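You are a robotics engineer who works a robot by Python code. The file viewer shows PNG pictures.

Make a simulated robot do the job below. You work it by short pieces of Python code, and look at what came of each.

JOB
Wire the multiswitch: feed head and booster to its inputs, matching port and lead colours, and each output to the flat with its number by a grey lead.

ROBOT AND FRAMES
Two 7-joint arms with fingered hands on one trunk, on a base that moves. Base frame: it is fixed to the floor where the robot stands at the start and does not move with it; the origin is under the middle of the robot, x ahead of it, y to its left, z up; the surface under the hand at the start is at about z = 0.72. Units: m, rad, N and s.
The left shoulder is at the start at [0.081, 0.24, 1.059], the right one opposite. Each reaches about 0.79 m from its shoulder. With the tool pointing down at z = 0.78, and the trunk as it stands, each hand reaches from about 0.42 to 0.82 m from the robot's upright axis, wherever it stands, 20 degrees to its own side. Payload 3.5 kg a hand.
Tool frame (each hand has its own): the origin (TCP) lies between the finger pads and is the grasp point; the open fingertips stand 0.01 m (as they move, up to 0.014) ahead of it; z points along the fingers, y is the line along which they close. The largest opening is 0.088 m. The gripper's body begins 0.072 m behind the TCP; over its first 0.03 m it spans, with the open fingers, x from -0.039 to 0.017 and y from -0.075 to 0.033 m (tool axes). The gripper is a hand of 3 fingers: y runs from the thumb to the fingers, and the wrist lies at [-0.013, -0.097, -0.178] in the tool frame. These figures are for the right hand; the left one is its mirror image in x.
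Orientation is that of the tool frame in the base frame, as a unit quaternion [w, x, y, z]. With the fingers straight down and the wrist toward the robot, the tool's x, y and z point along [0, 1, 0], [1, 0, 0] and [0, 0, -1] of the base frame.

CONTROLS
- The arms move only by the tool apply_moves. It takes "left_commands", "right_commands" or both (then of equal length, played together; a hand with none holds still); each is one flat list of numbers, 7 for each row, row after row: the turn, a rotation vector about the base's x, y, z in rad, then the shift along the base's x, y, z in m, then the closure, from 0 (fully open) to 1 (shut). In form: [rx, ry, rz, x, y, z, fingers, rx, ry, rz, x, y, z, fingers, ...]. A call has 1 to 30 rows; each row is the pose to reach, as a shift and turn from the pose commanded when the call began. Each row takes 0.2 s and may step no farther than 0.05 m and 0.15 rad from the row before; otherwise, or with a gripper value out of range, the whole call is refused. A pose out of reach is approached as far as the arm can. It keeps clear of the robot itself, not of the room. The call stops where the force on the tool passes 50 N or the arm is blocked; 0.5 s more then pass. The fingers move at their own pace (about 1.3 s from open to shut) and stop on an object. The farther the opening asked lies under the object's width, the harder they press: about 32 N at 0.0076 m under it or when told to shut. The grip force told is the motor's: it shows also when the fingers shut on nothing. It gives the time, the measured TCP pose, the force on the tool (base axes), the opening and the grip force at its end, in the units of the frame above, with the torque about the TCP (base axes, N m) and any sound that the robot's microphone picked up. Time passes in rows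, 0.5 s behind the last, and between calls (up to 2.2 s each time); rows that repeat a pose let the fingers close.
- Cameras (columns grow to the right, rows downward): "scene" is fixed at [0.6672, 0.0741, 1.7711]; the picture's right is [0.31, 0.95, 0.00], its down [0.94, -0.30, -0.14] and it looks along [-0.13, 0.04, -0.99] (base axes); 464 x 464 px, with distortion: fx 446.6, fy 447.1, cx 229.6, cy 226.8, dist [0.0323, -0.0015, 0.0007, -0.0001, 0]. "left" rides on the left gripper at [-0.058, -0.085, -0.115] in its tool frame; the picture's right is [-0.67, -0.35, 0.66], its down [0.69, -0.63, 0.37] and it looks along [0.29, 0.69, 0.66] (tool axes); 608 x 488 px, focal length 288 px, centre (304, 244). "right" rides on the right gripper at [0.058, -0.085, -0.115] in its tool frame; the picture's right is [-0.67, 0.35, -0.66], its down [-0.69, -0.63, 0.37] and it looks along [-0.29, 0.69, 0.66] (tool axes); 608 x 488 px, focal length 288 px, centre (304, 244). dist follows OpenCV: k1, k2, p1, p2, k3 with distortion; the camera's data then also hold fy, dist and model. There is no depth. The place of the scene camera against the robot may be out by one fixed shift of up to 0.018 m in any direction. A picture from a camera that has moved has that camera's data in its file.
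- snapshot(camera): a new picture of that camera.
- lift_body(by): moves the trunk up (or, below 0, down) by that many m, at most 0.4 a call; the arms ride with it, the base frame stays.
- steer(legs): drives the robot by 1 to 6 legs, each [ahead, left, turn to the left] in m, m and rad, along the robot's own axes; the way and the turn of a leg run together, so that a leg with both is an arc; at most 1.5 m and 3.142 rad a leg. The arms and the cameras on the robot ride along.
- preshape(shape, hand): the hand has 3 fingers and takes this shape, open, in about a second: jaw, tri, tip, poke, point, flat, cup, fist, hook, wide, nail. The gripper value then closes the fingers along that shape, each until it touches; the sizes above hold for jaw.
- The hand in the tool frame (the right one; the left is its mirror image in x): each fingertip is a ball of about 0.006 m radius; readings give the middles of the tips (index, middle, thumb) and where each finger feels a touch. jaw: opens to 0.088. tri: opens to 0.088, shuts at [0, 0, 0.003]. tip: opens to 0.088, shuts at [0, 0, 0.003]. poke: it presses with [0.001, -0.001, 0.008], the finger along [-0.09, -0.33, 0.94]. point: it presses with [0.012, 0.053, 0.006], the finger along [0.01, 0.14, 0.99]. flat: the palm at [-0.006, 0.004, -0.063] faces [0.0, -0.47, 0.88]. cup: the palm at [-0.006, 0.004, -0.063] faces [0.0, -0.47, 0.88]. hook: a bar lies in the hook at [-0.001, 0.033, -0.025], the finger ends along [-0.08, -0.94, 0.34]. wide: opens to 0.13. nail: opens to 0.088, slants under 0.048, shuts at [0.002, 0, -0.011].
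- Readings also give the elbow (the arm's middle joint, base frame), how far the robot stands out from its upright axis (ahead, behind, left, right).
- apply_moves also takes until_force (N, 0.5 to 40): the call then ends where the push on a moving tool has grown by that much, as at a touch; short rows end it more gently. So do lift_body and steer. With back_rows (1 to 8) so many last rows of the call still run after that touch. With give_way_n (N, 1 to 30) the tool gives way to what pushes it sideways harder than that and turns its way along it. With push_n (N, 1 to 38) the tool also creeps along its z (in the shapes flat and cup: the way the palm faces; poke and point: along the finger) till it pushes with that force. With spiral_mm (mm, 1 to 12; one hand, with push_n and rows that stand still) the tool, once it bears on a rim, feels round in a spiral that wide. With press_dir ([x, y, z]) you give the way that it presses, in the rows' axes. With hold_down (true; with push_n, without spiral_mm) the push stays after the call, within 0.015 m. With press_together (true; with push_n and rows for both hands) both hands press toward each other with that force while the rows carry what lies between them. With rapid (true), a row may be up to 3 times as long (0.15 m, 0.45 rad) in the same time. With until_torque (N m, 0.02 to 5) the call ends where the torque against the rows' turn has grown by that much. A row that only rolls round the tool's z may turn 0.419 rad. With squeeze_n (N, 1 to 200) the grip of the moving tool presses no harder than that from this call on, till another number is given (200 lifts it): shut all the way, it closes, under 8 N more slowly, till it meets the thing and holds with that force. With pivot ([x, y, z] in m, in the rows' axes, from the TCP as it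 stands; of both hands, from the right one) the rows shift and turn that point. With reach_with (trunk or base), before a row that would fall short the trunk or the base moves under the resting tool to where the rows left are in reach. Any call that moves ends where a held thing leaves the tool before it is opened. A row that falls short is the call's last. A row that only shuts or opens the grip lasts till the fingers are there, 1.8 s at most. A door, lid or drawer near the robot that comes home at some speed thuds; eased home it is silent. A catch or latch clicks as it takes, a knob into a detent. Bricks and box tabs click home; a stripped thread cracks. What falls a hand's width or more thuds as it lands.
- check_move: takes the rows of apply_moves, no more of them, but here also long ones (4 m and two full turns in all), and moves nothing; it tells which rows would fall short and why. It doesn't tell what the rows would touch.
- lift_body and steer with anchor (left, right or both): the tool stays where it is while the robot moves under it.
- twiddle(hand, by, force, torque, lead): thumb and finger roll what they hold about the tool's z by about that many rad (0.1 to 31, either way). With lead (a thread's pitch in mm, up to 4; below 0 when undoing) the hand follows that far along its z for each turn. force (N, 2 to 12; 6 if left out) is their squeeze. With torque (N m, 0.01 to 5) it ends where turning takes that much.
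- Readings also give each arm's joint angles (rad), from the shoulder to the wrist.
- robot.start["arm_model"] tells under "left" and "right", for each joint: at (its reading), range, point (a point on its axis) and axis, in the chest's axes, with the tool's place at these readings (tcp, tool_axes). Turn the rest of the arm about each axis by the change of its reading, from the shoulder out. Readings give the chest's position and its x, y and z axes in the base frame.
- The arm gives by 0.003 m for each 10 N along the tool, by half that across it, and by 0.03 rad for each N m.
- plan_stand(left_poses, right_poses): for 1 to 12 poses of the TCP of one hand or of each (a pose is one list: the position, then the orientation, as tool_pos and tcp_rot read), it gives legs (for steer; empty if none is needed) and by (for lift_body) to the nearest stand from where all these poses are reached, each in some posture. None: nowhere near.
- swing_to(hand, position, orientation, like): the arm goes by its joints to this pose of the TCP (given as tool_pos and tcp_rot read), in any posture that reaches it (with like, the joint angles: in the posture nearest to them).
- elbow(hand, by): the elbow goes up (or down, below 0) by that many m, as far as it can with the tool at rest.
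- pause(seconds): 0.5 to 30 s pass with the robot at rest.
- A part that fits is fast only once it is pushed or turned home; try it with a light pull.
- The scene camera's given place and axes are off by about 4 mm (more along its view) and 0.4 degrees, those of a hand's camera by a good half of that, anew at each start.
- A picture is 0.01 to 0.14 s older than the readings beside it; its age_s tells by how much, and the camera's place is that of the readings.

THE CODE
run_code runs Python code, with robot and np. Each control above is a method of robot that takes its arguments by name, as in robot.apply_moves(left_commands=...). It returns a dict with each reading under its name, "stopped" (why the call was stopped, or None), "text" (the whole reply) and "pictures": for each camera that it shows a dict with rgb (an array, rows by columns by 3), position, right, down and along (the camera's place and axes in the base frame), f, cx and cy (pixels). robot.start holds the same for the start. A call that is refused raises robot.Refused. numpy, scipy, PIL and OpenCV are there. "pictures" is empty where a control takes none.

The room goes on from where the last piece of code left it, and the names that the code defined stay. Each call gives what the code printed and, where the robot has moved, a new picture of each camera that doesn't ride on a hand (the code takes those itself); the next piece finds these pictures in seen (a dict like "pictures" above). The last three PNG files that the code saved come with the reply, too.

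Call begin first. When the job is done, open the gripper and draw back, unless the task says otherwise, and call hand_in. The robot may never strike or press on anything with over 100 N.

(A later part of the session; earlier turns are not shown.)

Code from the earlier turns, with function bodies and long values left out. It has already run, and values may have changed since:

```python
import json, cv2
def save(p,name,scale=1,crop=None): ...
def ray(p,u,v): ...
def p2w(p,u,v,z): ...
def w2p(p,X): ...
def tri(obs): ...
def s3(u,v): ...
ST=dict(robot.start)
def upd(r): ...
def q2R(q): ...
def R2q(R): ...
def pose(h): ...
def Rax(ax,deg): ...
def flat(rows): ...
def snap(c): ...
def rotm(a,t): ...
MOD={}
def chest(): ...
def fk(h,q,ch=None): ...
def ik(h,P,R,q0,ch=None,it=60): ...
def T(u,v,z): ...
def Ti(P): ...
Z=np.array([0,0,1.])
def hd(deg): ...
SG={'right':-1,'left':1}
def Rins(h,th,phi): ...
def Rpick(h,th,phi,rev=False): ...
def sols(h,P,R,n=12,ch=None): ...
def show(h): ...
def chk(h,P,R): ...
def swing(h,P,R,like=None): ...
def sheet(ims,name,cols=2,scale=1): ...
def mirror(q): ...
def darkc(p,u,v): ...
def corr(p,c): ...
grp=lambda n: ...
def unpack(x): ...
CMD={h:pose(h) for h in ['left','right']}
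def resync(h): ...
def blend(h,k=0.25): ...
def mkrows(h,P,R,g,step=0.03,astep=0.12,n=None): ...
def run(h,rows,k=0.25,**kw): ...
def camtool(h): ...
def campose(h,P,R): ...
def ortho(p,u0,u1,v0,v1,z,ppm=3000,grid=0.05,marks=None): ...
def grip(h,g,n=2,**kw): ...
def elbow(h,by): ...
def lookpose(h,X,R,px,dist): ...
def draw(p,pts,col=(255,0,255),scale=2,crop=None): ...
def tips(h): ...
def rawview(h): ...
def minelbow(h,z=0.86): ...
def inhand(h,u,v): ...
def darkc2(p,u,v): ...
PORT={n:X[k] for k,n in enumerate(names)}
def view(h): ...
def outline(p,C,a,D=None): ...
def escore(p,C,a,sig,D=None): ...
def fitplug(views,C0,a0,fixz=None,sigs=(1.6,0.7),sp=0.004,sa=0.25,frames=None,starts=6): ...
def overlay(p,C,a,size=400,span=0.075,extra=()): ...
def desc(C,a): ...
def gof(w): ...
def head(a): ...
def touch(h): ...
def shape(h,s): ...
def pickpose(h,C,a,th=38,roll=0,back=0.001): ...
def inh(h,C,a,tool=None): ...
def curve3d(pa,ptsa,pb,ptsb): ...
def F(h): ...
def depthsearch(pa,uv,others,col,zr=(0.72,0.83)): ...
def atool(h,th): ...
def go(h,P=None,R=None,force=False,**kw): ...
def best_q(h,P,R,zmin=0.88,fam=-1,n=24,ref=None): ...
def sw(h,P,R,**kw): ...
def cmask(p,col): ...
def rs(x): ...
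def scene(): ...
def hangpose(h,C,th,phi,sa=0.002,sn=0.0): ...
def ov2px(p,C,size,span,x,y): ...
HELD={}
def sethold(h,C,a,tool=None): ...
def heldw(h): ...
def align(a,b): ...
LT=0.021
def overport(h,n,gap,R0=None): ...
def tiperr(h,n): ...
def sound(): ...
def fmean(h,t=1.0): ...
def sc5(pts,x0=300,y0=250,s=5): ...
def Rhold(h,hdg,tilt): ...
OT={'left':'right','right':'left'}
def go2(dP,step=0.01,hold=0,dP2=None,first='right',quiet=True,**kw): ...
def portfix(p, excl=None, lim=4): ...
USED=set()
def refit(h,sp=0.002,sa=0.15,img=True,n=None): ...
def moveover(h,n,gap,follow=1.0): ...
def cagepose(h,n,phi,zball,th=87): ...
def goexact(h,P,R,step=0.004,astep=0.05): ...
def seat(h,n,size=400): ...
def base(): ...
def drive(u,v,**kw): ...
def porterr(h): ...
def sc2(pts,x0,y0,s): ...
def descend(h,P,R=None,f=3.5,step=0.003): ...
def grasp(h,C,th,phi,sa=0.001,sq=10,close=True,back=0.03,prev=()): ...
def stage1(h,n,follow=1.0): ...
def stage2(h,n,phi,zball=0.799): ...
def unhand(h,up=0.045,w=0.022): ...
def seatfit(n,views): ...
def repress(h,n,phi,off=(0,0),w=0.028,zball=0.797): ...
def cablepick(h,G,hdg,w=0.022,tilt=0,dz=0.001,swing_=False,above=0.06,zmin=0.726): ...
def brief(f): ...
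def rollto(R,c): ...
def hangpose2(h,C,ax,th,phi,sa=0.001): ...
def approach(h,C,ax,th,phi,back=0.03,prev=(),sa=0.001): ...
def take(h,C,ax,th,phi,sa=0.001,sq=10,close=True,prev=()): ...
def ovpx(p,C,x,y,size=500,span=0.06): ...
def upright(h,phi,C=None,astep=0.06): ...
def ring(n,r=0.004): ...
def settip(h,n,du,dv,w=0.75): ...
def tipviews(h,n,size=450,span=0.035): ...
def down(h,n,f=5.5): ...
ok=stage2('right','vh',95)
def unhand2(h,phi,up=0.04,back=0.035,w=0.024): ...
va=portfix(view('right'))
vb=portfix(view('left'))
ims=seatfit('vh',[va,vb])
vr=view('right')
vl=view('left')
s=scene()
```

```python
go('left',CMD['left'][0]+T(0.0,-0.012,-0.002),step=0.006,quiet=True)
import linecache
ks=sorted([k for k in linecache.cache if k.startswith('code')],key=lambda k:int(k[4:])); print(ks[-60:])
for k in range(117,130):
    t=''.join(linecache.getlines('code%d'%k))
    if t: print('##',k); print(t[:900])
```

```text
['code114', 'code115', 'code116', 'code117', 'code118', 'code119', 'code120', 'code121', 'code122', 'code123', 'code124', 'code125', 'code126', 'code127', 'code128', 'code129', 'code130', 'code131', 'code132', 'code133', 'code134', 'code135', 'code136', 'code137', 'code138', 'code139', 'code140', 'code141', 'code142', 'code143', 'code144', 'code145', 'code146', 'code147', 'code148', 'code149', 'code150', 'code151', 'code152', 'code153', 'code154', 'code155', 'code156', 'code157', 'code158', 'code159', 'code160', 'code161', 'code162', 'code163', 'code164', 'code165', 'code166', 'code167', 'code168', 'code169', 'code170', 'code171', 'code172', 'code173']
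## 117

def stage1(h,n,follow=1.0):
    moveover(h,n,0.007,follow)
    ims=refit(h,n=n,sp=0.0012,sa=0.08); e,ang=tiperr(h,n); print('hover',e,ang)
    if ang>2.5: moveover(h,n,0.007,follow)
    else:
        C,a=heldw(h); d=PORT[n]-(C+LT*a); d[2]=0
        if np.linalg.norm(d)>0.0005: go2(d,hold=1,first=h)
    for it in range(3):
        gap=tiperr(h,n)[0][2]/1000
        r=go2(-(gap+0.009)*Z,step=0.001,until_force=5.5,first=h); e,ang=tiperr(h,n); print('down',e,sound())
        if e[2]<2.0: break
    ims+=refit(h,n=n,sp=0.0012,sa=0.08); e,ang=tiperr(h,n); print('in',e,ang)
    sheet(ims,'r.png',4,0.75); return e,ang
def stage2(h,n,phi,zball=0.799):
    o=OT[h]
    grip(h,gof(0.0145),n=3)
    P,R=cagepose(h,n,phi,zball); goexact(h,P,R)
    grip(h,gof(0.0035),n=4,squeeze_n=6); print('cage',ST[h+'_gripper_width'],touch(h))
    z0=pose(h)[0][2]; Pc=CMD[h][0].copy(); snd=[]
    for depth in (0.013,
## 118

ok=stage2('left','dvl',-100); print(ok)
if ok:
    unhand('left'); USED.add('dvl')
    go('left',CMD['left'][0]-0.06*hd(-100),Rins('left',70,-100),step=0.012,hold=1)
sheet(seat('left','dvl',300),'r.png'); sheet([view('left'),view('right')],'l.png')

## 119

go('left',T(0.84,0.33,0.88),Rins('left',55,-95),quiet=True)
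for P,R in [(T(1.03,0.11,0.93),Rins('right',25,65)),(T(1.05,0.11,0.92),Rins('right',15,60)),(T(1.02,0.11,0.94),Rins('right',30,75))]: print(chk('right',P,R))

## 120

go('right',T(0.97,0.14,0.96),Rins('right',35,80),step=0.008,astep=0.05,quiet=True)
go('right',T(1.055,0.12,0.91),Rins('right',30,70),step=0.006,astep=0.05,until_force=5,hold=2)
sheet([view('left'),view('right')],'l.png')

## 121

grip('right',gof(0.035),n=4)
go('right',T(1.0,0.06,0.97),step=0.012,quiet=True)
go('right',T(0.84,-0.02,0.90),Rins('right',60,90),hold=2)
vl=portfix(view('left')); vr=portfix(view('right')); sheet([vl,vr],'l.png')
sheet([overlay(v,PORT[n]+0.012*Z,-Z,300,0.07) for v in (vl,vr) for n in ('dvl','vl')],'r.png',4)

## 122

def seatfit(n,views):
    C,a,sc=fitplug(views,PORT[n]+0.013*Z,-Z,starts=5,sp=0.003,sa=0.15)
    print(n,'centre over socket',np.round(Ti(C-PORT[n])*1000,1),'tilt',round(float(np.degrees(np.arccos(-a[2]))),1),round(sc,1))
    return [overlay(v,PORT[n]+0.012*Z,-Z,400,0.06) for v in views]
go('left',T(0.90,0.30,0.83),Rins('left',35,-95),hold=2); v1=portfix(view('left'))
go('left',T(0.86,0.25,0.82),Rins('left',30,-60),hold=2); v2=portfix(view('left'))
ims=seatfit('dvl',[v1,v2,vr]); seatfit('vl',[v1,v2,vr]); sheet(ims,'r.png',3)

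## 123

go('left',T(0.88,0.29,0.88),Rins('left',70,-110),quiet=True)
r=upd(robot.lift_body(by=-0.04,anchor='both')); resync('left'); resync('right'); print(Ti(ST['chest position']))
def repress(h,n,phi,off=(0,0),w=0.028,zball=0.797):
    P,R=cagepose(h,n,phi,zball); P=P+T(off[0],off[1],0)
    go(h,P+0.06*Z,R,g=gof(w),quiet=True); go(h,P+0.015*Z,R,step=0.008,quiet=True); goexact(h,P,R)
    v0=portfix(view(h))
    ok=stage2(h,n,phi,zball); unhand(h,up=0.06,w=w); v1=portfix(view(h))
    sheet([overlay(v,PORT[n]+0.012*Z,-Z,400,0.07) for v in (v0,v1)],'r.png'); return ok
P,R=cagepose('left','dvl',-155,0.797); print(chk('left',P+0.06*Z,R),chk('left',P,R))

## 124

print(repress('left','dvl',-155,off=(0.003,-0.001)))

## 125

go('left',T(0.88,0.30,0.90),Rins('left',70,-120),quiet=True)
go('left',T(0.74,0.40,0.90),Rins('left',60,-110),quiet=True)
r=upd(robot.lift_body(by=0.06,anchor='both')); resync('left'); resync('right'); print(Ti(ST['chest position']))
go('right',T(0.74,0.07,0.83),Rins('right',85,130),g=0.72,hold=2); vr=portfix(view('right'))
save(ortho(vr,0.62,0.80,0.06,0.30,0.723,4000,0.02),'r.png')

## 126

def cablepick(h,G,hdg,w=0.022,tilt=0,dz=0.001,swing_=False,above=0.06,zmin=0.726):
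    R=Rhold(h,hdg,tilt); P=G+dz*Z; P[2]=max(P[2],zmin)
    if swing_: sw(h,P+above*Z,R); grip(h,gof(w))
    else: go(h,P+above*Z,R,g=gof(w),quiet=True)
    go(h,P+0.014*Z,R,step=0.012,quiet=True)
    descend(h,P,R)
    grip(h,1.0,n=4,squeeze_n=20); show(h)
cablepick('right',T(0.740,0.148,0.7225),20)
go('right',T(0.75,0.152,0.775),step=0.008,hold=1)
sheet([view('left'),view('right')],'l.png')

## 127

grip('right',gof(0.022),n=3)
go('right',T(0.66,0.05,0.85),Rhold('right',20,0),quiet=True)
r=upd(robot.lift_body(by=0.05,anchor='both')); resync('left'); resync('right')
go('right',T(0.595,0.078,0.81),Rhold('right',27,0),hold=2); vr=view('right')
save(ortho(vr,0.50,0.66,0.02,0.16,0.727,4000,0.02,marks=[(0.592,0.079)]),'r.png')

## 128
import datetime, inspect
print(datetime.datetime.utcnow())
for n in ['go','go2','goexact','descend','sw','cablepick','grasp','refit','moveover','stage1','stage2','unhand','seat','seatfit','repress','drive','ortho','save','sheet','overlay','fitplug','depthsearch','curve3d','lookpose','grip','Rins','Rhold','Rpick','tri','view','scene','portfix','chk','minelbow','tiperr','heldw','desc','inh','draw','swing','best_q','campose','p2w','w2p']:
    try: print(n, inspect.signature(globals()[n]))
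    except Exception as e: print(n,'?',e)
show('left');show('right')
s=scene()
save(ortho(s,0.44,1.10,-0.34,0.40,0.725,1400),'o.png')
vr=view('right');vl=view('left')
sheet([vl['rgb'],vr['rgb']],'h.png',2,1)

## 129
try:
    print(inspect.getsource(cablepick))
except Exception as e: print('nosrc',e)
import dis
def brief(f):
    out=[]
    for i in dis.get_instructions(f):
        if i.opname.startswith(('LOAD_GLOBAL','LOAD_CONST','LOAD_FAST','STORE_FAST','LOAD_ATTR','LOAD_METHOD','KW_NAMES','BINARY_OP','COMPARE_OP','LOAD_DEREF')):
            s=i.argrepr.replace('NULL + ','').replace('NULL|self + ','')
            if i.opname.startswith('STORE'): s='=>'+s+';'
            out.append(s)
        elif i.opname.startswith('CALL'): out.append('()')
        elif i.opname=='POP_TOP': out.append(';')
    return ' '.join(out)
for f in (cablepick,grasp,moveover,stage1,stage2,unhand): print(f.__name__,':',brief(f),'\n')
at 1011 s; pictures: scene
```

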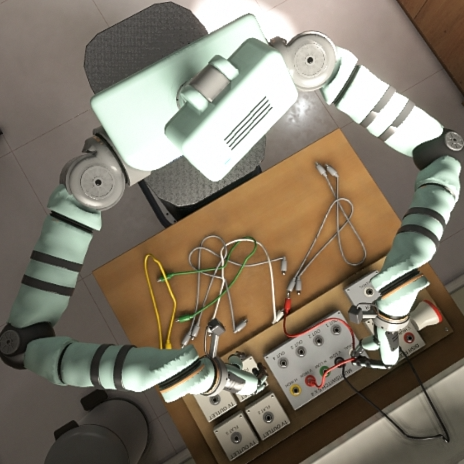

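```python
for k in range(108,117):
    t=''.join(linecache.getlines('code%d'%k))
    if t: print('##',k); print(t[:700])
vr=view('right'); vl=view('left'); s=scene()
save(vr,'a.png',2,(0,20,330,330)); save(s,'s.png',4,(260,270,400,400))
```

```text
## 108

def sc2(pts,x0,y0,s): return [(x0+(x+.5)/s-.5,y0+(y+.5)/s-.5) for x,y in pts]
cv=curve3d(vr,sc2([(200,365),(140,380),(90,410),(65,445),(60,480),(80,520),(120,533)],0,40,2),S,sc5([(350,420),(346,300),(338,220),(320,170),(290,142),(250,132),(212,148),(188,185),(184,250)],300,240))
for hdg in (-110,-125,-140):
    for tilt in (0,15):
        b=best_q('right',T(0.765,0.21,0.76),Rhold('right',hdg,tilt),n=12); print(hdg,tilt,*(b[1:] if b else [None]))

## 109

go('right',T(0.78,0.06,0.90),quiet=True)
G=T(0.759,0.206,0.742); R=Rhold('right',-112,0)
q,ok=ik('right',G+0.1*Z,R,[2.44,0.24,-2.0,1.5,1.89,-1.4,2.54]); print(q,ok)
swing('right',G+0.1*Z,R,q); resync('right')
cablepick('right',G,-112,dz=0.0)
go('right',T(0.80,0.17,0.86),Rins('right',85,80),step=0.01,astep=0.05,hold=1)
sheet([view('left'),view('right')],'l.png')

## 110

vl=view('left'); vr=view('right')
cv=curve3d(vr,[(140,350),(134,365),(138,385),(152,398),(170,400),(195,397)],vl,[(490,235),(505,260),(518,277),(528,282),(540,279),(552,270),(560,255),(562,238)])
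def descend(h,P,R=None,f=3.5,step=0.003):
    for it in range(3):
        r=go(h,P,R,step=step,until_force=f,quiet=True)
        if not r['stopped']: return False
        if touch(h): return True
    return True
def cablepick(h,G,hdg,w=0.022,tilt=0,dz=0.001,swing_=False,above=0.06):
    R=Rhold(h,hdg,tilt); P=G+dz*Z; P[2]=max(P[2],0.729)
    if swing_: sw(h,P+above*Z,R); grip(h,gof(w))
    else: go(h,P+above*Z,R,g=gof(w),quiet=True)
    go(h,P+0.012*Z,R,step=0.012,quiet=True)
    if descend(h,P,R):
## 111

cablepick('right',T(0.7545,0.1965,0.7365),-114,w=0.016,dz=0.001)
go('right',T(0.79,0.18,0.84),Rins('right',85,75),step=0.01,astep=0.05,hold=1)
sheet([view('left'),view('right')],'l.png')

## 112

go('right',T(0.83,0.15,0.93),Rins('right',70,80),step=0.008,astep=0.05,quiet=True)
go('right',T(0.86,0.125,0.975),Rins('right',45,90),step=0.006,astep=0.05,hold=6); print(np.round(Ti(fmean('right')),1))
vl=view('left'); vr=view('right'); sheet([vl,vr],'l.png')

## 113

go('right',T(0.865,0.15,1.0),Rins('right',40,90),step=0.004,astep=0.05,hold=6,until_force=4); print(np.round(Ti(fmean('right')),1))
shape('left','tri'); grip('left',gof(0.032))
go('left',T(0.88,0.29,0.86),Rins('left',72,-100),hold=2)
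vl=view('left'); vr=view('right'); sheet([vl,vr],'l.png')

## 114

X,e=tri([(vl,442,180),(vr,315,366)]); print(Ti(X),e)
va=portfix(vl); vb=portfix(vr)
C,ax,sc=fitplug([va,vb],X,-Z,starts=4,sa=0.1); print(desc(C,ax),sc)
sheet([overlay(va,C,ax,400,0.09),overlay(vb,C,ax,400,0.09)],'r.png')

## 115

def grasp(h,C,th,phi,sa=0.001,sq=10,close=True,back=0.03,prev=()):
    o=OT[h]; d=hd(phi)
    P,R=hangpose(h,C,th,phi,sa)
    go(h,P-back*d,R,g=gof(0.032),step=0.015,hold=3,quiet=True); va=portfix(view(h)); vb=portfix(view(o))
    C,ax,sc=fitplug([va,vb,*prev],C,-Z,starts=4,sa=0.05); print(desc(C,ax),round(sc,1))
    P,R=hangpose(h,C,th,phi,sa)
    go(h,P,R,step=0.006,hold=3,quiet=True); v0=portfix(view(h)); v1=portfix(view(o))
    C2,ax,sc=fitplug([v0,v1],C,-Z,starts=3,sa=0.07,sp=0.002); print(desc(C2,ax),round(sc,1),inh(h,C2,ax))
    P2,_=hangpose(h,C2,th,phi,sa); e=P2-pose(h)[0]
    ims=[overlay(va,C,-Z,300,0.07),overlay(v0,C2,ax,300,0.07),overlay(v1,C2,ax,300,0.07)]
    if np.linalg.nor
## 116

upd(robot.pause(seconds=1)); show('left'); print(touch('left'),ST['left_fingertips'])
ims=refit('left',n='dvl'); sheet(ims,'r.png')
at 1011 s; pictures: a.png, s.png
```

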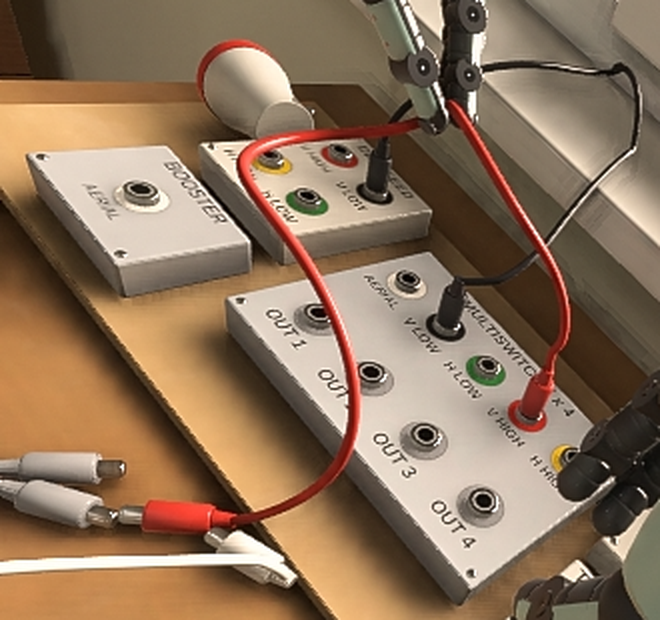

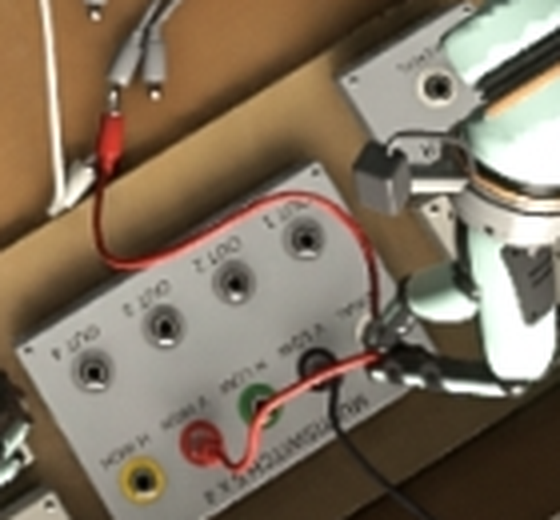

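```python
pa=sc2([(235,522),(280,508),(320,485),(347,450),(352,400),(340,345),(312,285),(280,232),(250,190),(250,160),(290,140),(350,132),(410,126)],0,20,2)
pb=sc2([(105,175),(99,220),(104,255),(125,266),(165,255),(215,228),(260,205),(295,196),(335,208),(365,245),(374,290),(376,330)],260,270,4)
def curve_mono(pa,ptsa,pb,ptsb,n=120):
    ptsb=np.array(ptsb,float); t=np.linspace(0,len(ptsb)-1,n); B=np.stack([np.interp(t,range(len(ptsb)),ptsb[:,k]) for k in (0,1)],1)
    X=np.zeros((len(ptsa),n,3)); E=np.zeros((len(ptsa),n))
    for i,(u,v) in enumerate(ptsa):
        for j,b in enumerate(B):
            x,r=tri([(pa,u,v),(pb,*b)]); X[i,j]=x; E[i,j]=np.abs(r).sum()+(50 if x[2]<0.715 else 0)
    D=E[0].copy(); bk=[]
    for i in range(1,len(ptsa)):
        M=D[None,:]+100*np.linalg.norm(X[i][:,None]-X[i-1][None],axis=2)+1e3*(np.arange(n)[:,None]<np.arange(n)[None,:])
        bk.append(M.argmin(1)); D=M.min(1)+E[i]
    j=[int(D.argmin())]
    for b in bk[::-1]: j.append(int(b[j[-1]]))
    j=j[::-1]; out=np.array([X[i,k] for i,k in enumerate(j)]); L=np.r_[0,np.cumsum(np.linalg.norm(np.diff(out,axis=0),axis=1))]
    for i,k in enumerate(j): print(i,Ti(out[i]),'s %.3f e %.1f'%(L[i],E[i,k]))
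    return out
cv=curve_mono(vr,pa,s,pb)
```

```text
0 [0.7718 0.0215 0.7311] s 0.000 e 3.6
1 [0.7838 0.0094 0.7498] s 0.025 e 0.6
2 [ 0.7944 -0.0008  0.7745] s 0.054 e 0.2
3 [ 0.7999 -0.0068  0.8045] s 0.085 e 0.0
4 [0.8145 0.0123 0.8055] s 0.109 e 0.3
5 [0.8139 0.0232 0.8275] s 0.134 e 0.4
6 [0.8113 0.0379 0.8455] s 0.157 e 0.5
7 [0.8119 0.0594 0.8515] s 0.179 e 0.1
8 [0.8161 0.0849 0.8496] s 0.205 e 1.9
9 [0.8169 0.0876 0.8601] s 0.216 e 0.2
10 [0.8415 0.1037 0.8558] s 0.246 e 0.4
11 [0.865  0.1005 0.8604] s 0.270 e 0.4
12 [0.8844 0.0881 0.8703] s 0.295 e 0.0
at 1011 s; pictures: none, as the robot has not moved
```

```python
G=T(0.8113,0.040,0.846)
for th,phi in ((115,-95),(115,-110),(105,-110),(125,-100)):
    R=Rins('right',th,phi); b=best_q('right',G-0.06*R[:,2],R,n=16); print(th,phi,*(b[1:] if b else [None]), chk('right',G-0.06*R[:,2],R)[:80])
print(MOD['right']['rng'])
```

```text
115 -95 None right hand would fall short: row 7, 8 (row 7: joint 5 at its end (1 is at the sh
115 -110 None right hand would fall short: row 8 (row 8: joint 5 at its end (1 is at the shoul
105 -110 None right hand would fall short: row 8 (row 8: joint 5 at its end (1 is at the shoul
125 -100 None right hand would fall short: row 8 (row 8: joint 5 at its end (1 is at the shoul
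[[-1.1519  2.9671]
 [-0.4014  2.5656]
 [-2.5656  2.5656]
 [ 0.0349  2.5133]
 [-2.8623  2.8623]
 [-2.8623  2.8623]
 [-3.002   3.002 ]]
at 1011 s; pictures: scene
```

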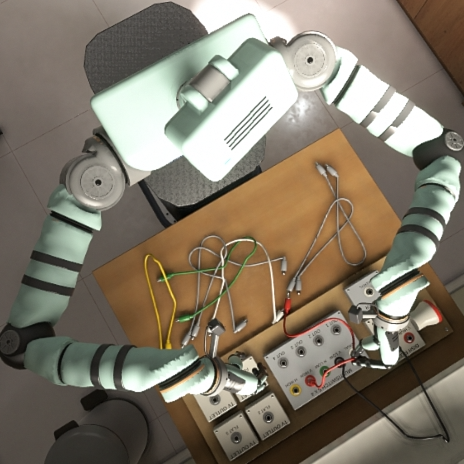

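```python
for th in (75,90,105,120):
  for phi in (200,215,230,245):
    R=Rins('right',th,phi); b=best_q('right',G-0.03*R[:,2],R,n=10,zmin=0.85); print(th,phi,*([round(b[1],2),np.round(b[2],2),np.round(b[3],2)] if b else [None]), chk('right',G-0.03*R[:,2],R)[:20])
```

```text
75 200 0.2 [ 1.89  0.38 -0.66  0.69  2.66 -2.41 -0.1 ] [ 0.66 -0.16  0.97] every row is in reac
75 215 None right hand would fal
75 230 None right hand would fal
75 245 None right hand would fal
90 200 0.49 [ 1.69  0.47 -0.48  1.16  2.37 -2.23 -0.12] [ 0.66 -0.2   0.92] every row is in reac
90 215 0.26 [ 1.8   0.47 -0.63  0.98  2.6  -2.33 -0.35] [ 0.66 -0.19  0.95] every row is in reac
90 230 0.01 [ 1.86  0.34 -0.52  0.76  2.85 -2.8  -0.26] [ 0.66 -0.15  0.96] every row is in reac
90 245 None right hand would fal
105 200 0.73 [ 1.53  0.49 -0.36  1.49  2.13 -2.11 -0.2 ] [ 0.65 -0.23  0.87] every row is in reac
105 215 0.49 [ 1.63  0.56 -0.52  1.34  2.37 -2.08 -0.49] [ 0.65 -0.24  0.91] every row is in reac
105 230 0.29 [ 1.67  0.45 -0.43  1.16  2.57 -2.43 -0.54] [ 0.66 -0.2   0.91] every row is in reac
105 245 0.03 [ 1.79  0.46 -0.61  0.96  2.83 -2.57 -0.74] [ 0.66 -0.19  0.94] every row is in reac
120 200 0.66 [ 2.03  1.07 -1.4   1.79  2.21 -0.85 -0.81] [ 0.62 -0.33  1.04] every row is in reac
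120 215 0.7 [ 1.47  0.62 -0.43  1.62  2.16 -1.85 -0.67] [ 0.64 -0.27  0.87] every row is in reac
120 230 0.48 [ 1.5   0.51 -0.33  1.43  2.38 -2.18 -0.78] [ 0.64 -0.24  0.87] every row is in reac
120 245 0.21 [ 1.57  0.44 -0.29  1.22  2.65 -2.52 -0.81] [ 0.65 -0.21  0.88] every row is in reac
at 1011 s; pictures: scene
```

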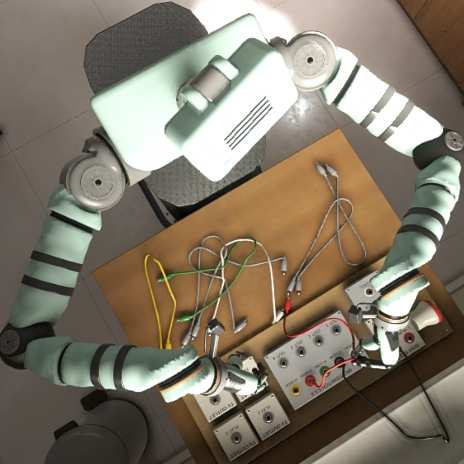

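```python
R=Rins('right',120,238)
go('right',G-0.09*R[:,2]+T(0,-0.03,0),Rins('right',110,190),g=gof(0.03),quiet=True)
go('right',G-0.045*R[:,2],R,hold=2,astep=0.1)
vr2=view('right'); vl2=view('left')
sheet([draw(vl2,[G],scale=1),draw(vr2,list(cv),scale=1)],'h.png')
```

```text
right T [0.7987 0.0207 0.8843] F [0.7 0.6 0.2] w 0.0298 gf 0.0 q [ 1.63  0.69 -0.59  1.36  2.61 -2.03 -1.02] el [ 0.64 -0.27  0.92] stop None
at 1016 s; pictures: scene, h.png
```

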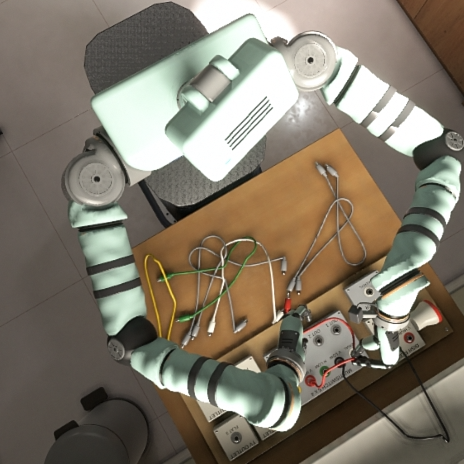

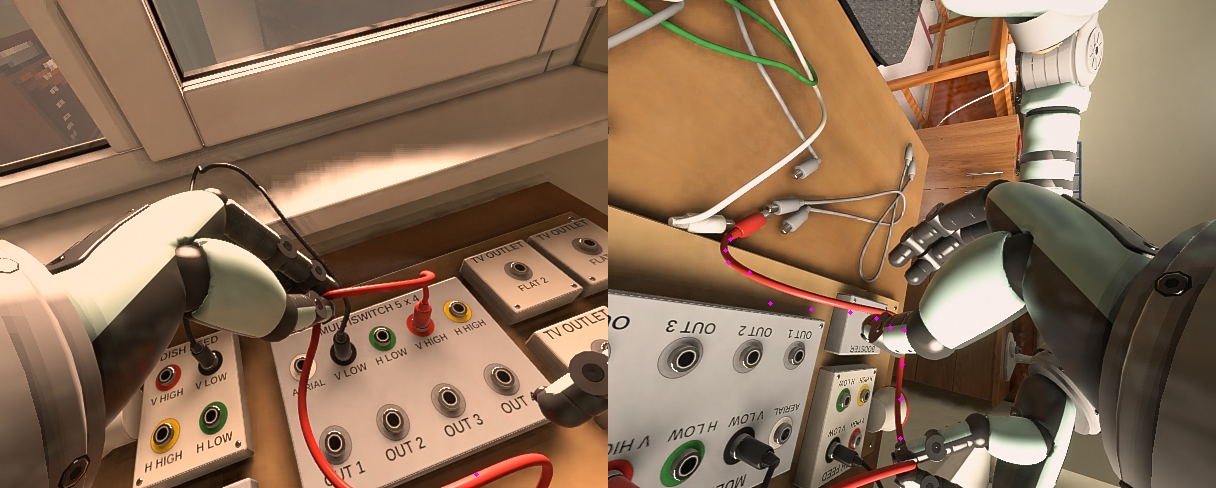

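```python
cw=curve_mono(vl2,[(545,462),(525,459),(500,464),(475,473),(450,483)],vr2,[(116,252),(128,268),(160,284),(200,297),(240,305),(270,311),(295,318)])
save(vl2,'a.png',3,(400,420,608,488))
```

```text
0 [0.8065 0.0025 0.8283] s 0.000 e 0.1
1 [0.81  0.033 0.881] s 0.061 e 0.1
2 [0.8105 0.0412 0.8803] s 0.069 e 4.3
3 [0.8105 0.0492 0.8764] s 0.078 e 6.4
4 [0.8104 0.0578 0.8723] s 0.088 e 7.6
at 1016 s; pictures: a.png
```

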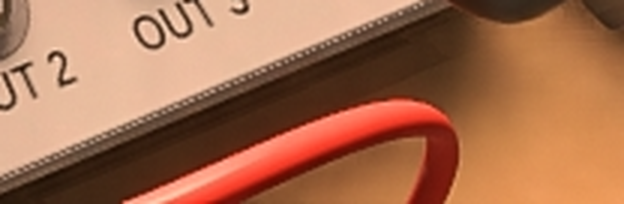

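```python
cw=curve_mono(vr,pa[2:9],vr2,[(116,252),(128,268),(160,284),(200,297),(240,305),(270,311),(295,318)])
sheet([draw(vl2,list(cw),scale=1),draw(vr2,list(cw),scale=1)],'h.png')
```

```text
0 [ 0.7932 -0.0022  0.7775] s 0.000 e 0.1
1 [ 0.8009 -0.0055  0.8022] s 0.026 e 0.3
2 [0.8057 0.0018 0.8225] s 0.048 e 0.0
3 [0.8079 0.0148 0.8381] s 0.069 e 0.8
4 [0.8079 0.0332 0.8504] s 0.091 e 0.6
5 [0.8078 0.0525 0.8579] s 0.111 e 0.4
6 [0.8083 0.0718 0.8603] s 0.131 e 0.4
at 1016 s; pictures: h.png
```

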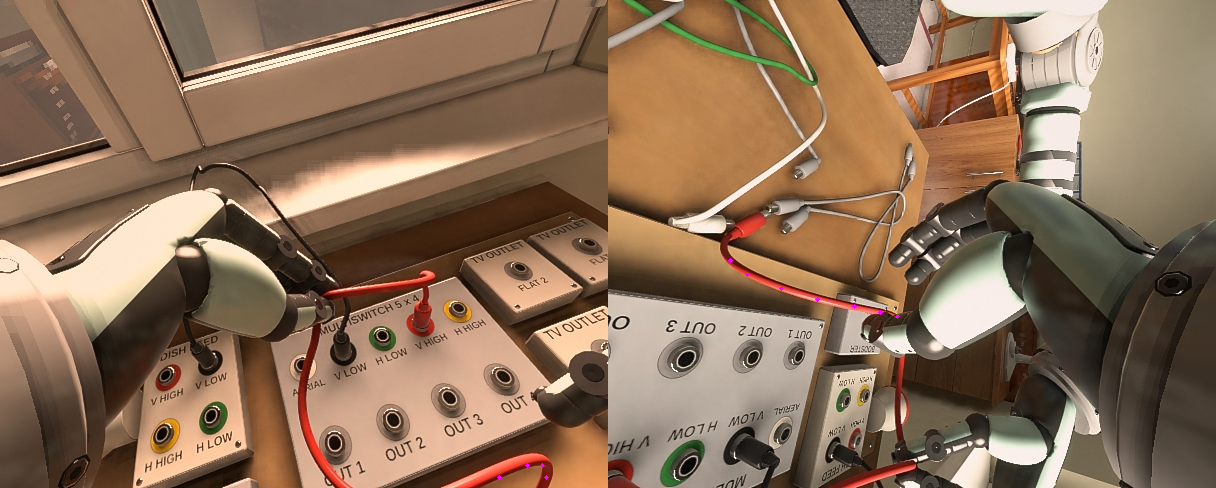

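```python
G=T(0.809,0.047,0.855)
go('right',G+0.001*R[:,2],R,step=0.008,hold=1,quiet=True)
grip('right',1.0,n=4,squeeze_n=20); show('right')
vr2=view('right'); vl2=view('left')
sheet([vl2,vr2],'h.png')
```

```text
right T [0.8093 0.0481 0.8531] F [-0.2  0.1 -1. ] w 0.0003 gf 20.2 q [ 1.61  0.59 -0.6   1.29  2.5  -1.99 -1.09] el [ 0.65 -0.24  0.9 ] stop None
at 1020 s; pictures: scene, h.png
```

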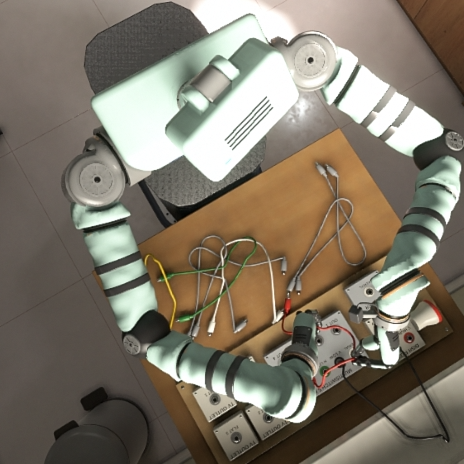

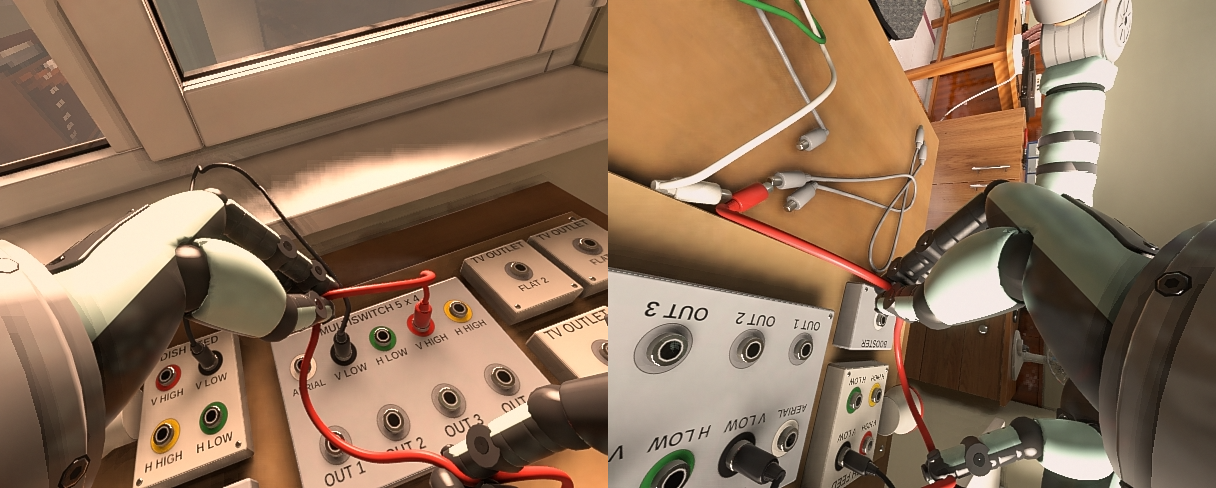

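```python
grip('left',gof(0.035),n=4)
go('left',CMD['left'][0]-0.05*CMD['left'][1][:,2],step=0.012,quiet=True)
go('left',T(0.85,0.33,0.90),Rins('left',65,-100),quiet=True)
go('right',T(0.805,0.06,0.93),Rins('right',110,195),step=0.008,astep=0.06,quiet=True,until_force=4)
v1=view('left')
go('right',T(0.815,0.08,0.965),Rins('right',85,140),step=0.008,astep=0.06,quiet=True,until_force=4)
v2=view('left')
go('right',T(0.84,0.10,0.985),Rins('right',55,95),step=0.008,astep=0.06,hold=3,until_force=4)
sheet([v1,v2,view('left'),view('right')],'h.png')
```

```text
right T [0.8402 0.1009 0.9845] F [-0.6  0.7  0.1] w 0.0003 gf 19.6 q [ 2.04  0.84 -1.05  1.61  1.71 -1.33  1.8 ] el [ 0.64 -0.27  1.04] stop None
at 1041 s; pictures: scene, h.png
```

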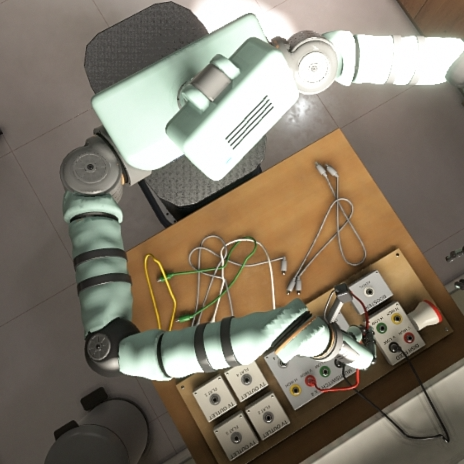

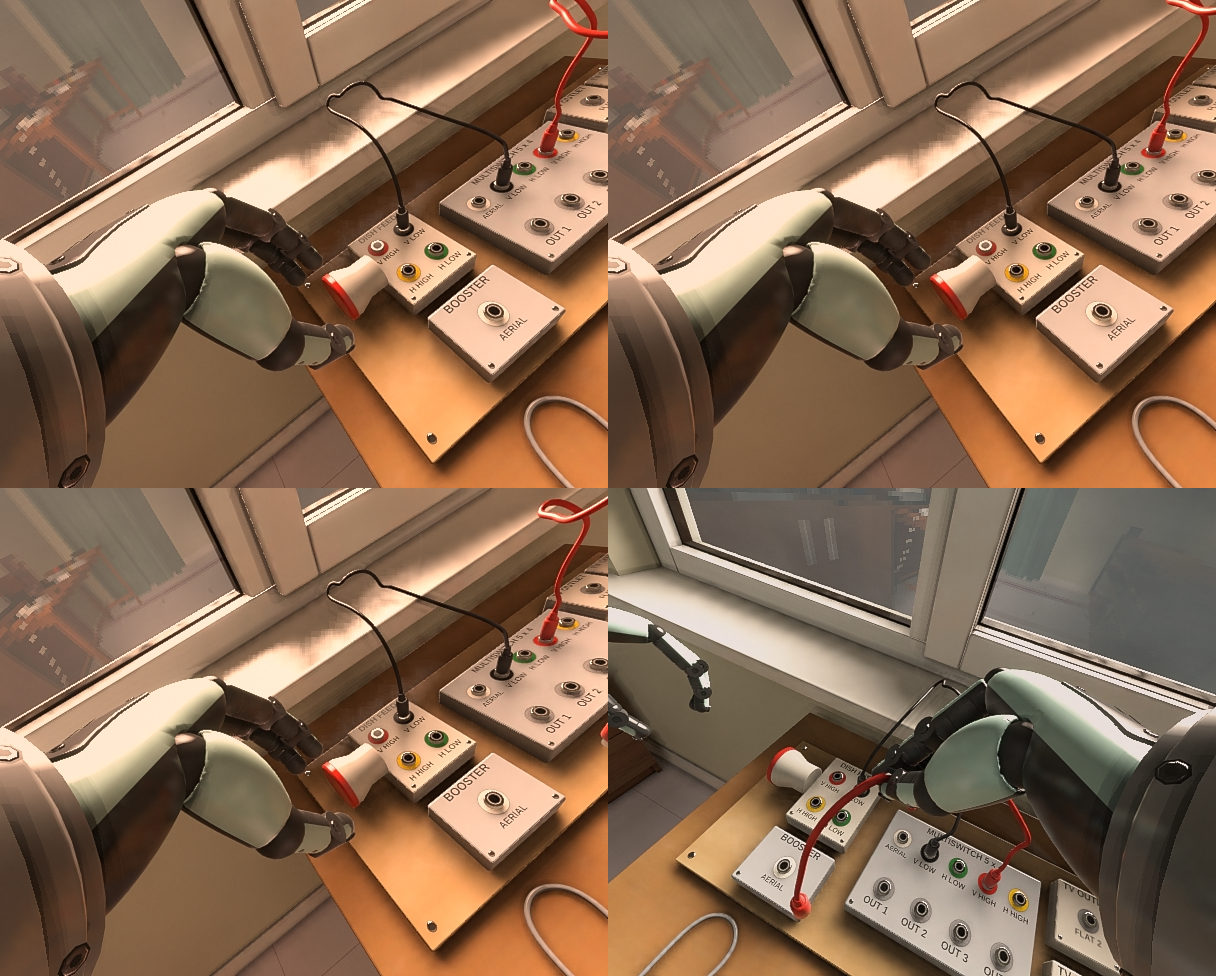

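```python
drive(0.21,0.13,anchor='right')
go('right',T(0.855,0.11,0.985),Rins('right',50,80),step=0.006,astep=0.05,hold=3,quiet=False)
go('left',T(0.83,0.26,0.86),Rins('left',70,-100),g=gof(0.032),hold=3)
vl=portfix(view('left')); vr=portfix(view('right')); sheet([vl,vr],'h.png')
```

```text
base [0.209  0.1283 0.22  ] None
right T [0.8553 0.1111 0.9855] F [0.2 0.8 1. ] w 0.0003 gf 19.4 q [ 1.98  1.03 -1.04  1.78  1.59 -1.34  2.1 ] el [ 0.62 -0.25  1.04] stop None
left T [0.8295 0.2589 0.8586] F [-0.2 -1.3 -0.3] w 0.0328 gf 0.0 q [ 1.51  1.18 -0.78  1.9   1.67 -1.4   1.4 ] el [0.58 0.57 0.95] stop None
at 1052 s; pictures: scene, h.png
```

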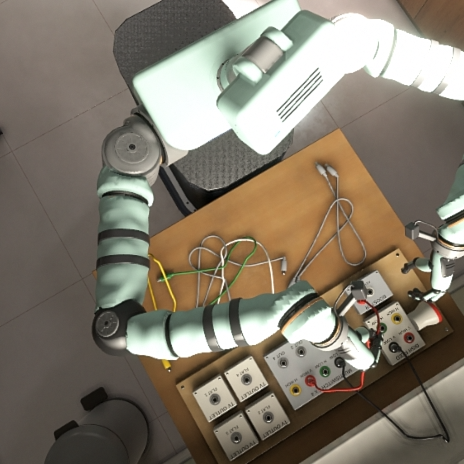

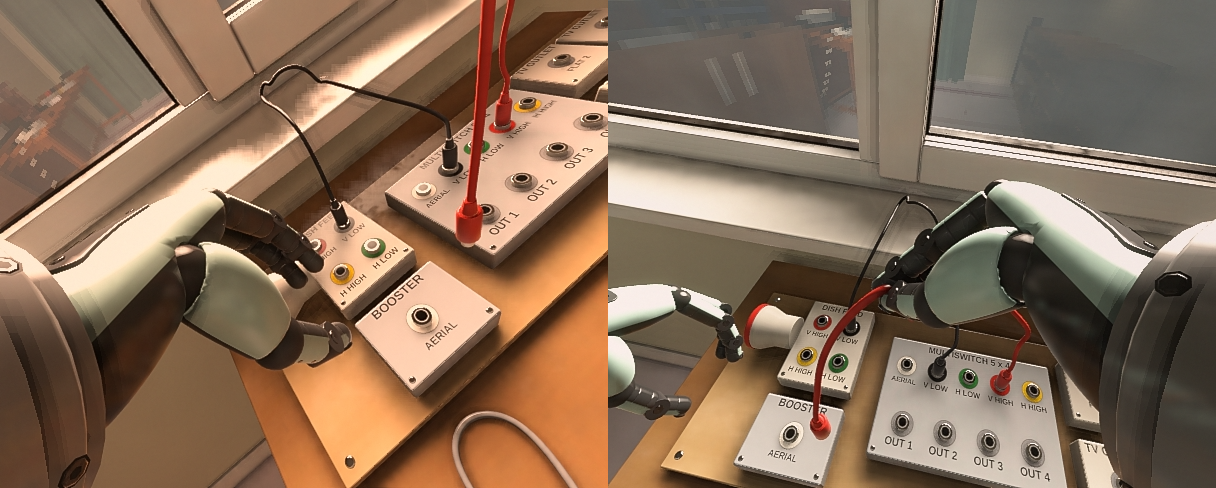

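```python
def cordclear(h,C,a,cv,opts):
    for th,phi in opts:
        P,R,d=hangpose2(h,C,a,th,phi); print(th,phi,[np.round(R.T@(X-P)*1000*[-SG[h],1,1]).astype(int).tolist() for X in cv],chk(h,P,R)[:30])
C,res=tri([(vl,468,228),(vr,213,428)]); print(Ti(C),res)
C,a,sc=fitplug([vl,vr],C,-Z,starts=6,sp=0.003,sa=0.15); print(desc(C,a),sc)
sheet([overlay(v,C,a,400,0.07) for v in (vl,vr)],'r.png',2)
cv=curve_mono(vl,[(474,180),(478,130),(484,70),(489,5)],vr,[(210,415),(210,390),(213,365),(222,338),(240,312),(262,295),(280,287)])
cordclear('left',C,a,cv,[(72,-100),(68,-90),(68,-75)])
```

```text
[0.8197 0.1604 0.828 ] [[0.1, 0.1], [-0.0, -0.1]]
C [0.8198 0.1605 0.8303] head 47.4 pitch -88.1 6.744986133823484
0 [0.8198 0.1571 0.865 ] s 0.000 e 0.3
1 [0.8216 0.1536 0.892 ] s 0.027 e 0.8
2 [0.8232 0.1499 0.9168] s 0.052 e 0.6
3 [0.8256 0.1465 0.9374] s 0.073 e 0.2
72 -100 [[13, 2, -28], [23, 5, -53], [33, 7, -76], [42, 10, -94]] every row is in reach
68 -90 [[15, 1, -27], [28, 4, -51], [40, 6, -73], [50, 9, -91]] every row is in reach
68 -75 [[15, 1, -27], [28, 2, -51], [41, 4, -72], [52, 5, -90]] every row is in reach
at 1053 s; pictures: scene, r.png
```

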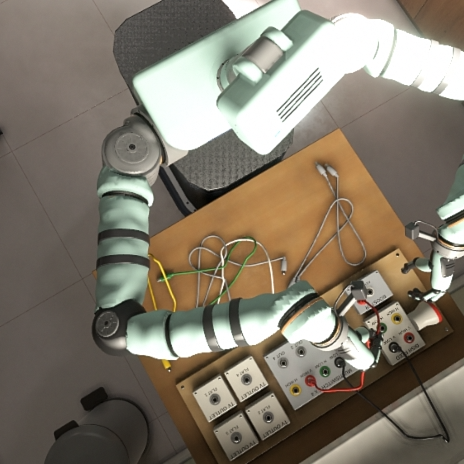

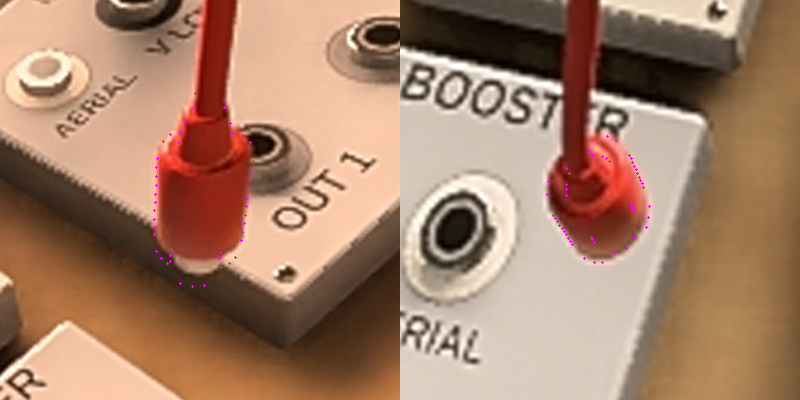

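```python
C,a,va=approach('left',C,-Z,72,-100)
C=take('left',C,-Z,72,-100); show('left'); print(ST['left_fingertips'])
```

```text
C [0.8188 0.1596 0.8312] head 35.2 pitch -89.2 6.3
C [0.8189 0.16   0.8303] head 79.4 pitch -88.8 6.7 inhand c [1.6 0.7 3.9] th 70.7 yaw 0.1
w 0.0062 gf 9.7 [[-0.0059, 0.0071, 0.0028], [0.0036, 0.0025, 0.0056], [-0.0014, -0.0061, 0.0024]] None
left T [0.8183 0.1599 0.8345] F [-0.4 -0.3 -0.2] w 0.0062 gf 9.7 q [ 1.63  0.92 -0.92  1.89  1.5  -1.51  1.68] el [0.63 0.5  0.93] stop None
[[-0.0084, 0.0097, 0.0042], [0.0069, 0.0044, 0.0033], [-0.0002, -0.0103, 0.0014]]
at 1060 s; pictures: scene, r.png
```

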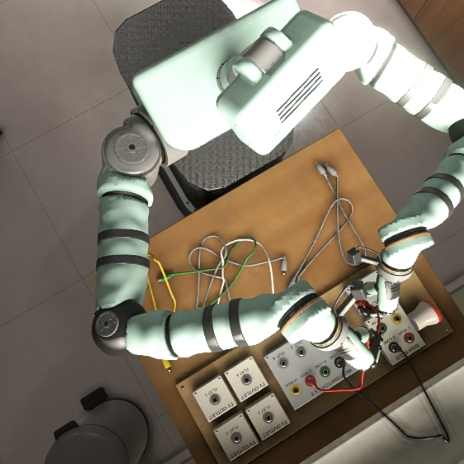

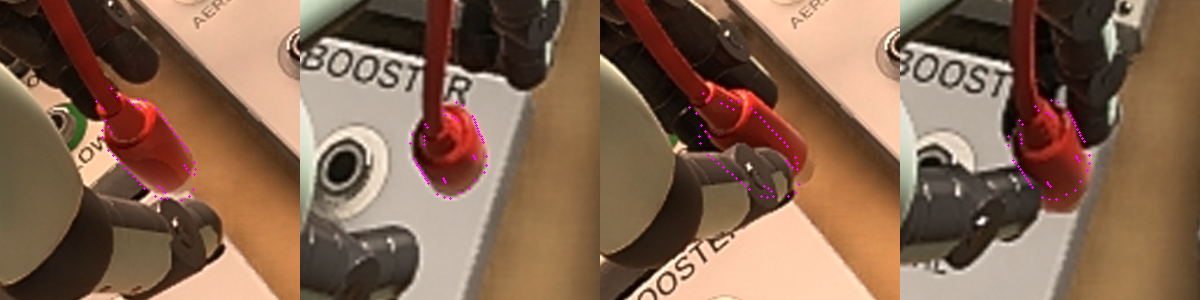

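```python
HELD['left']=(np.array([-0.002,0.0,0.005]),atool('left',85)[0])
ims=refit('left',sp=0.003,sa=0.25); sheet(ims,'r.png',2)
upd(robot.pause(seconds=1)); print(ST['left_fingertips'],touch('left'),ST['left_gripper_width'])
```

```text
inhand c [-1.9  1.7  3.2] th 78.4 yaw -7.4 5.8 6 7
[[-0.0084, 0.0097, 0.0042], [0.0069, 0.0044, 0.0033], [-0.0002, -0.0103, 0.0014]] [[-0.0063, 0.0074, 0.0037], [0.0042, 0.0027, 0.0059], [-0.0003, -0.0059, 0.0017]] 0.0063
at 1061 s; pictures: scene, r.png
```

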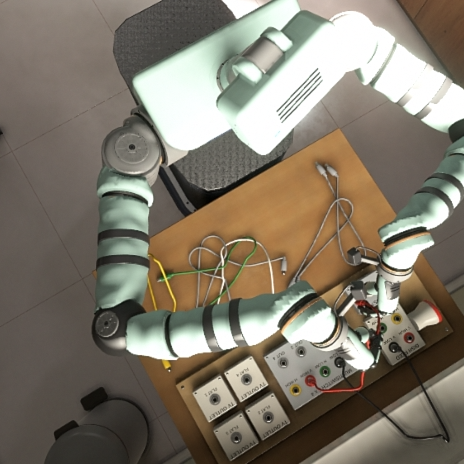

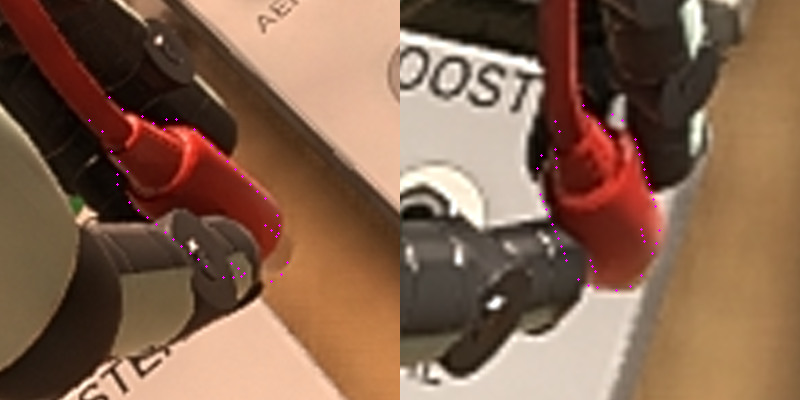

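```python
Ch,ah=heldw('left'); va=portfix(view('left')); vb=portfix(view('right'))
A_,r1=tri([ovpx(va,Ch,165,163,400),ovpx(vb,Ch,190,175,400)]); B_,r2=tri([ovpx(va,Ch,252,233,400),ovpx(vb,Ch,222,255,400)])
print(r1,r2,np.linalg.norm(B_-A_),inh('left',(A_+B_)/2,(B_-A_)/np.linalg.norm(B_-A_)))
sethold('left',(A_+B_)/2,(B_-A_)/np.linalg.norm(B_-A_))
refit('left',sp=0.001,sa=0.06)
upright('left',-100)
Cw=heldw('left')[0]
go('right',Cw+T(-0.02,-0.095,0.11),Rins('right',50,85),step=0.008,astep=0.05,quiet=True)
d=PORT['dvh']+(0.021+0.04)*Z-Cw
go2(d,step=0.012,first='left',hold=2,quiet=False)
ims=refit('left',sp=0.0015,sa=0.1,n='dvh'); sheet(ims,'r.png',2); sheet([view('left'),view('right')],'h.png'); print(ST['left_fingertips'],touch('left'))
```

```text
[[0.5, -0.1], [-0.2, -0.2]] [[0.8, -0.1], [-0.4, -0.4]] 0.023408612685898965 inhand c [-3.8  0.3  3.2] th 82.0 yaw -8.7
inhand c [-2.8  1.3  2.7] th 80.9 yaw -7.4 5.4 6 7
left T [0.9485 0.2301 0.8235] F [-0.3  0.6 -0.2] w 0.0064 gf 7.5 q [ 1.64  0.87 -0.92  1.44  1.34 -1.31  1.2 ] el [0.63 0.49 0.94] stop None
inhand c [-1.8  0.7  3. ] th 85.3 yaw -2.9 5.4 4 5
[[-0.0065, 0.0099, 0.0027], [0.0074, 0.0062, 0.0023], [0.0001, -0.0103, 0.0019]] [[-0.0045, 0.0065, 0.0024], [0.0033, 0.0031, 0.0052], [0.0004, -0.0063, 0.0021]]
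at 1069 s; pictures: scene, r.png, h.png
```

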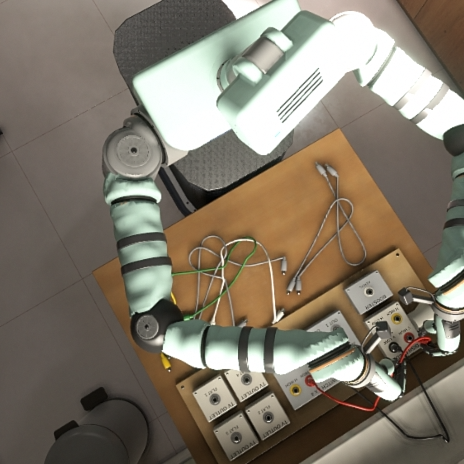

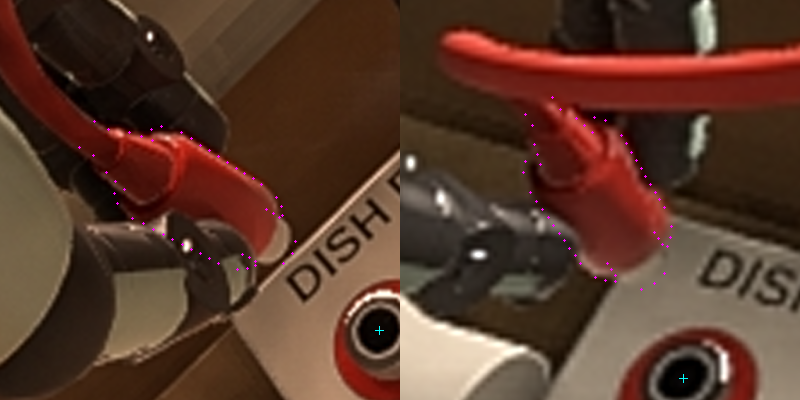

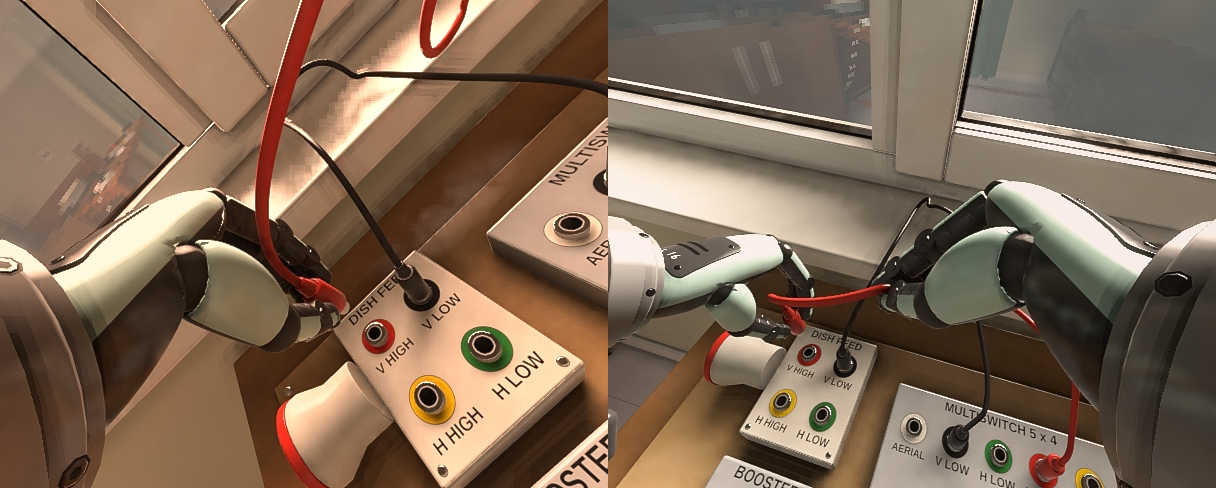

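```python
def stage1b(h,n,follow=1.0):
    moveover(h,n,0.007,follow)
    ims=refit(h,n=n,sp=0.0012,sa=0.08); e,ang=tiperr(h,n); print('hover',e,ang)
    if ang>2.5: moveover(h,n,0.003,follow)
    else:
        C,a=heldw(h); d=PORT[n]+0.003*Z-(C+LT*a); go2(d,hold=1,first=h)
    e=down(h,n); print(np.round(Ti(fmean(h,0.6)),1))
    sheet([cv2.resize(i,(350,350)) for i in ims]+tipviews(h,n,350),'r.png',4); return e
e=stage1b('left','dvh')
```

```text
tip (array([-0.5,  0.3,  6.4]), 0.1)
inhand c [-1.7  1.1  2.8] th 85.9 yaw -2.9 5.4 3 3
hover [-0.1  0.1  6.6] 0.6
left T [0.9484 0.2292 0.782 ] F [0.8 0.6 1.4] w 0.0074 gf 10.6 q [ 1.63  0.8  -0.96  1.36  1.33 -1.35  1.18] el [0.64 0.47 0.92] stop stopped in row 11 (left hand): the force on the tool changed by as much as was asked; the commanded pose now lies on the row's line, as far along as the tool got
down [-0.8  0.7 -3. ] []
[ 0.9 -0.8  1.6]
at 1076 s; pictures: scene, r.png
```

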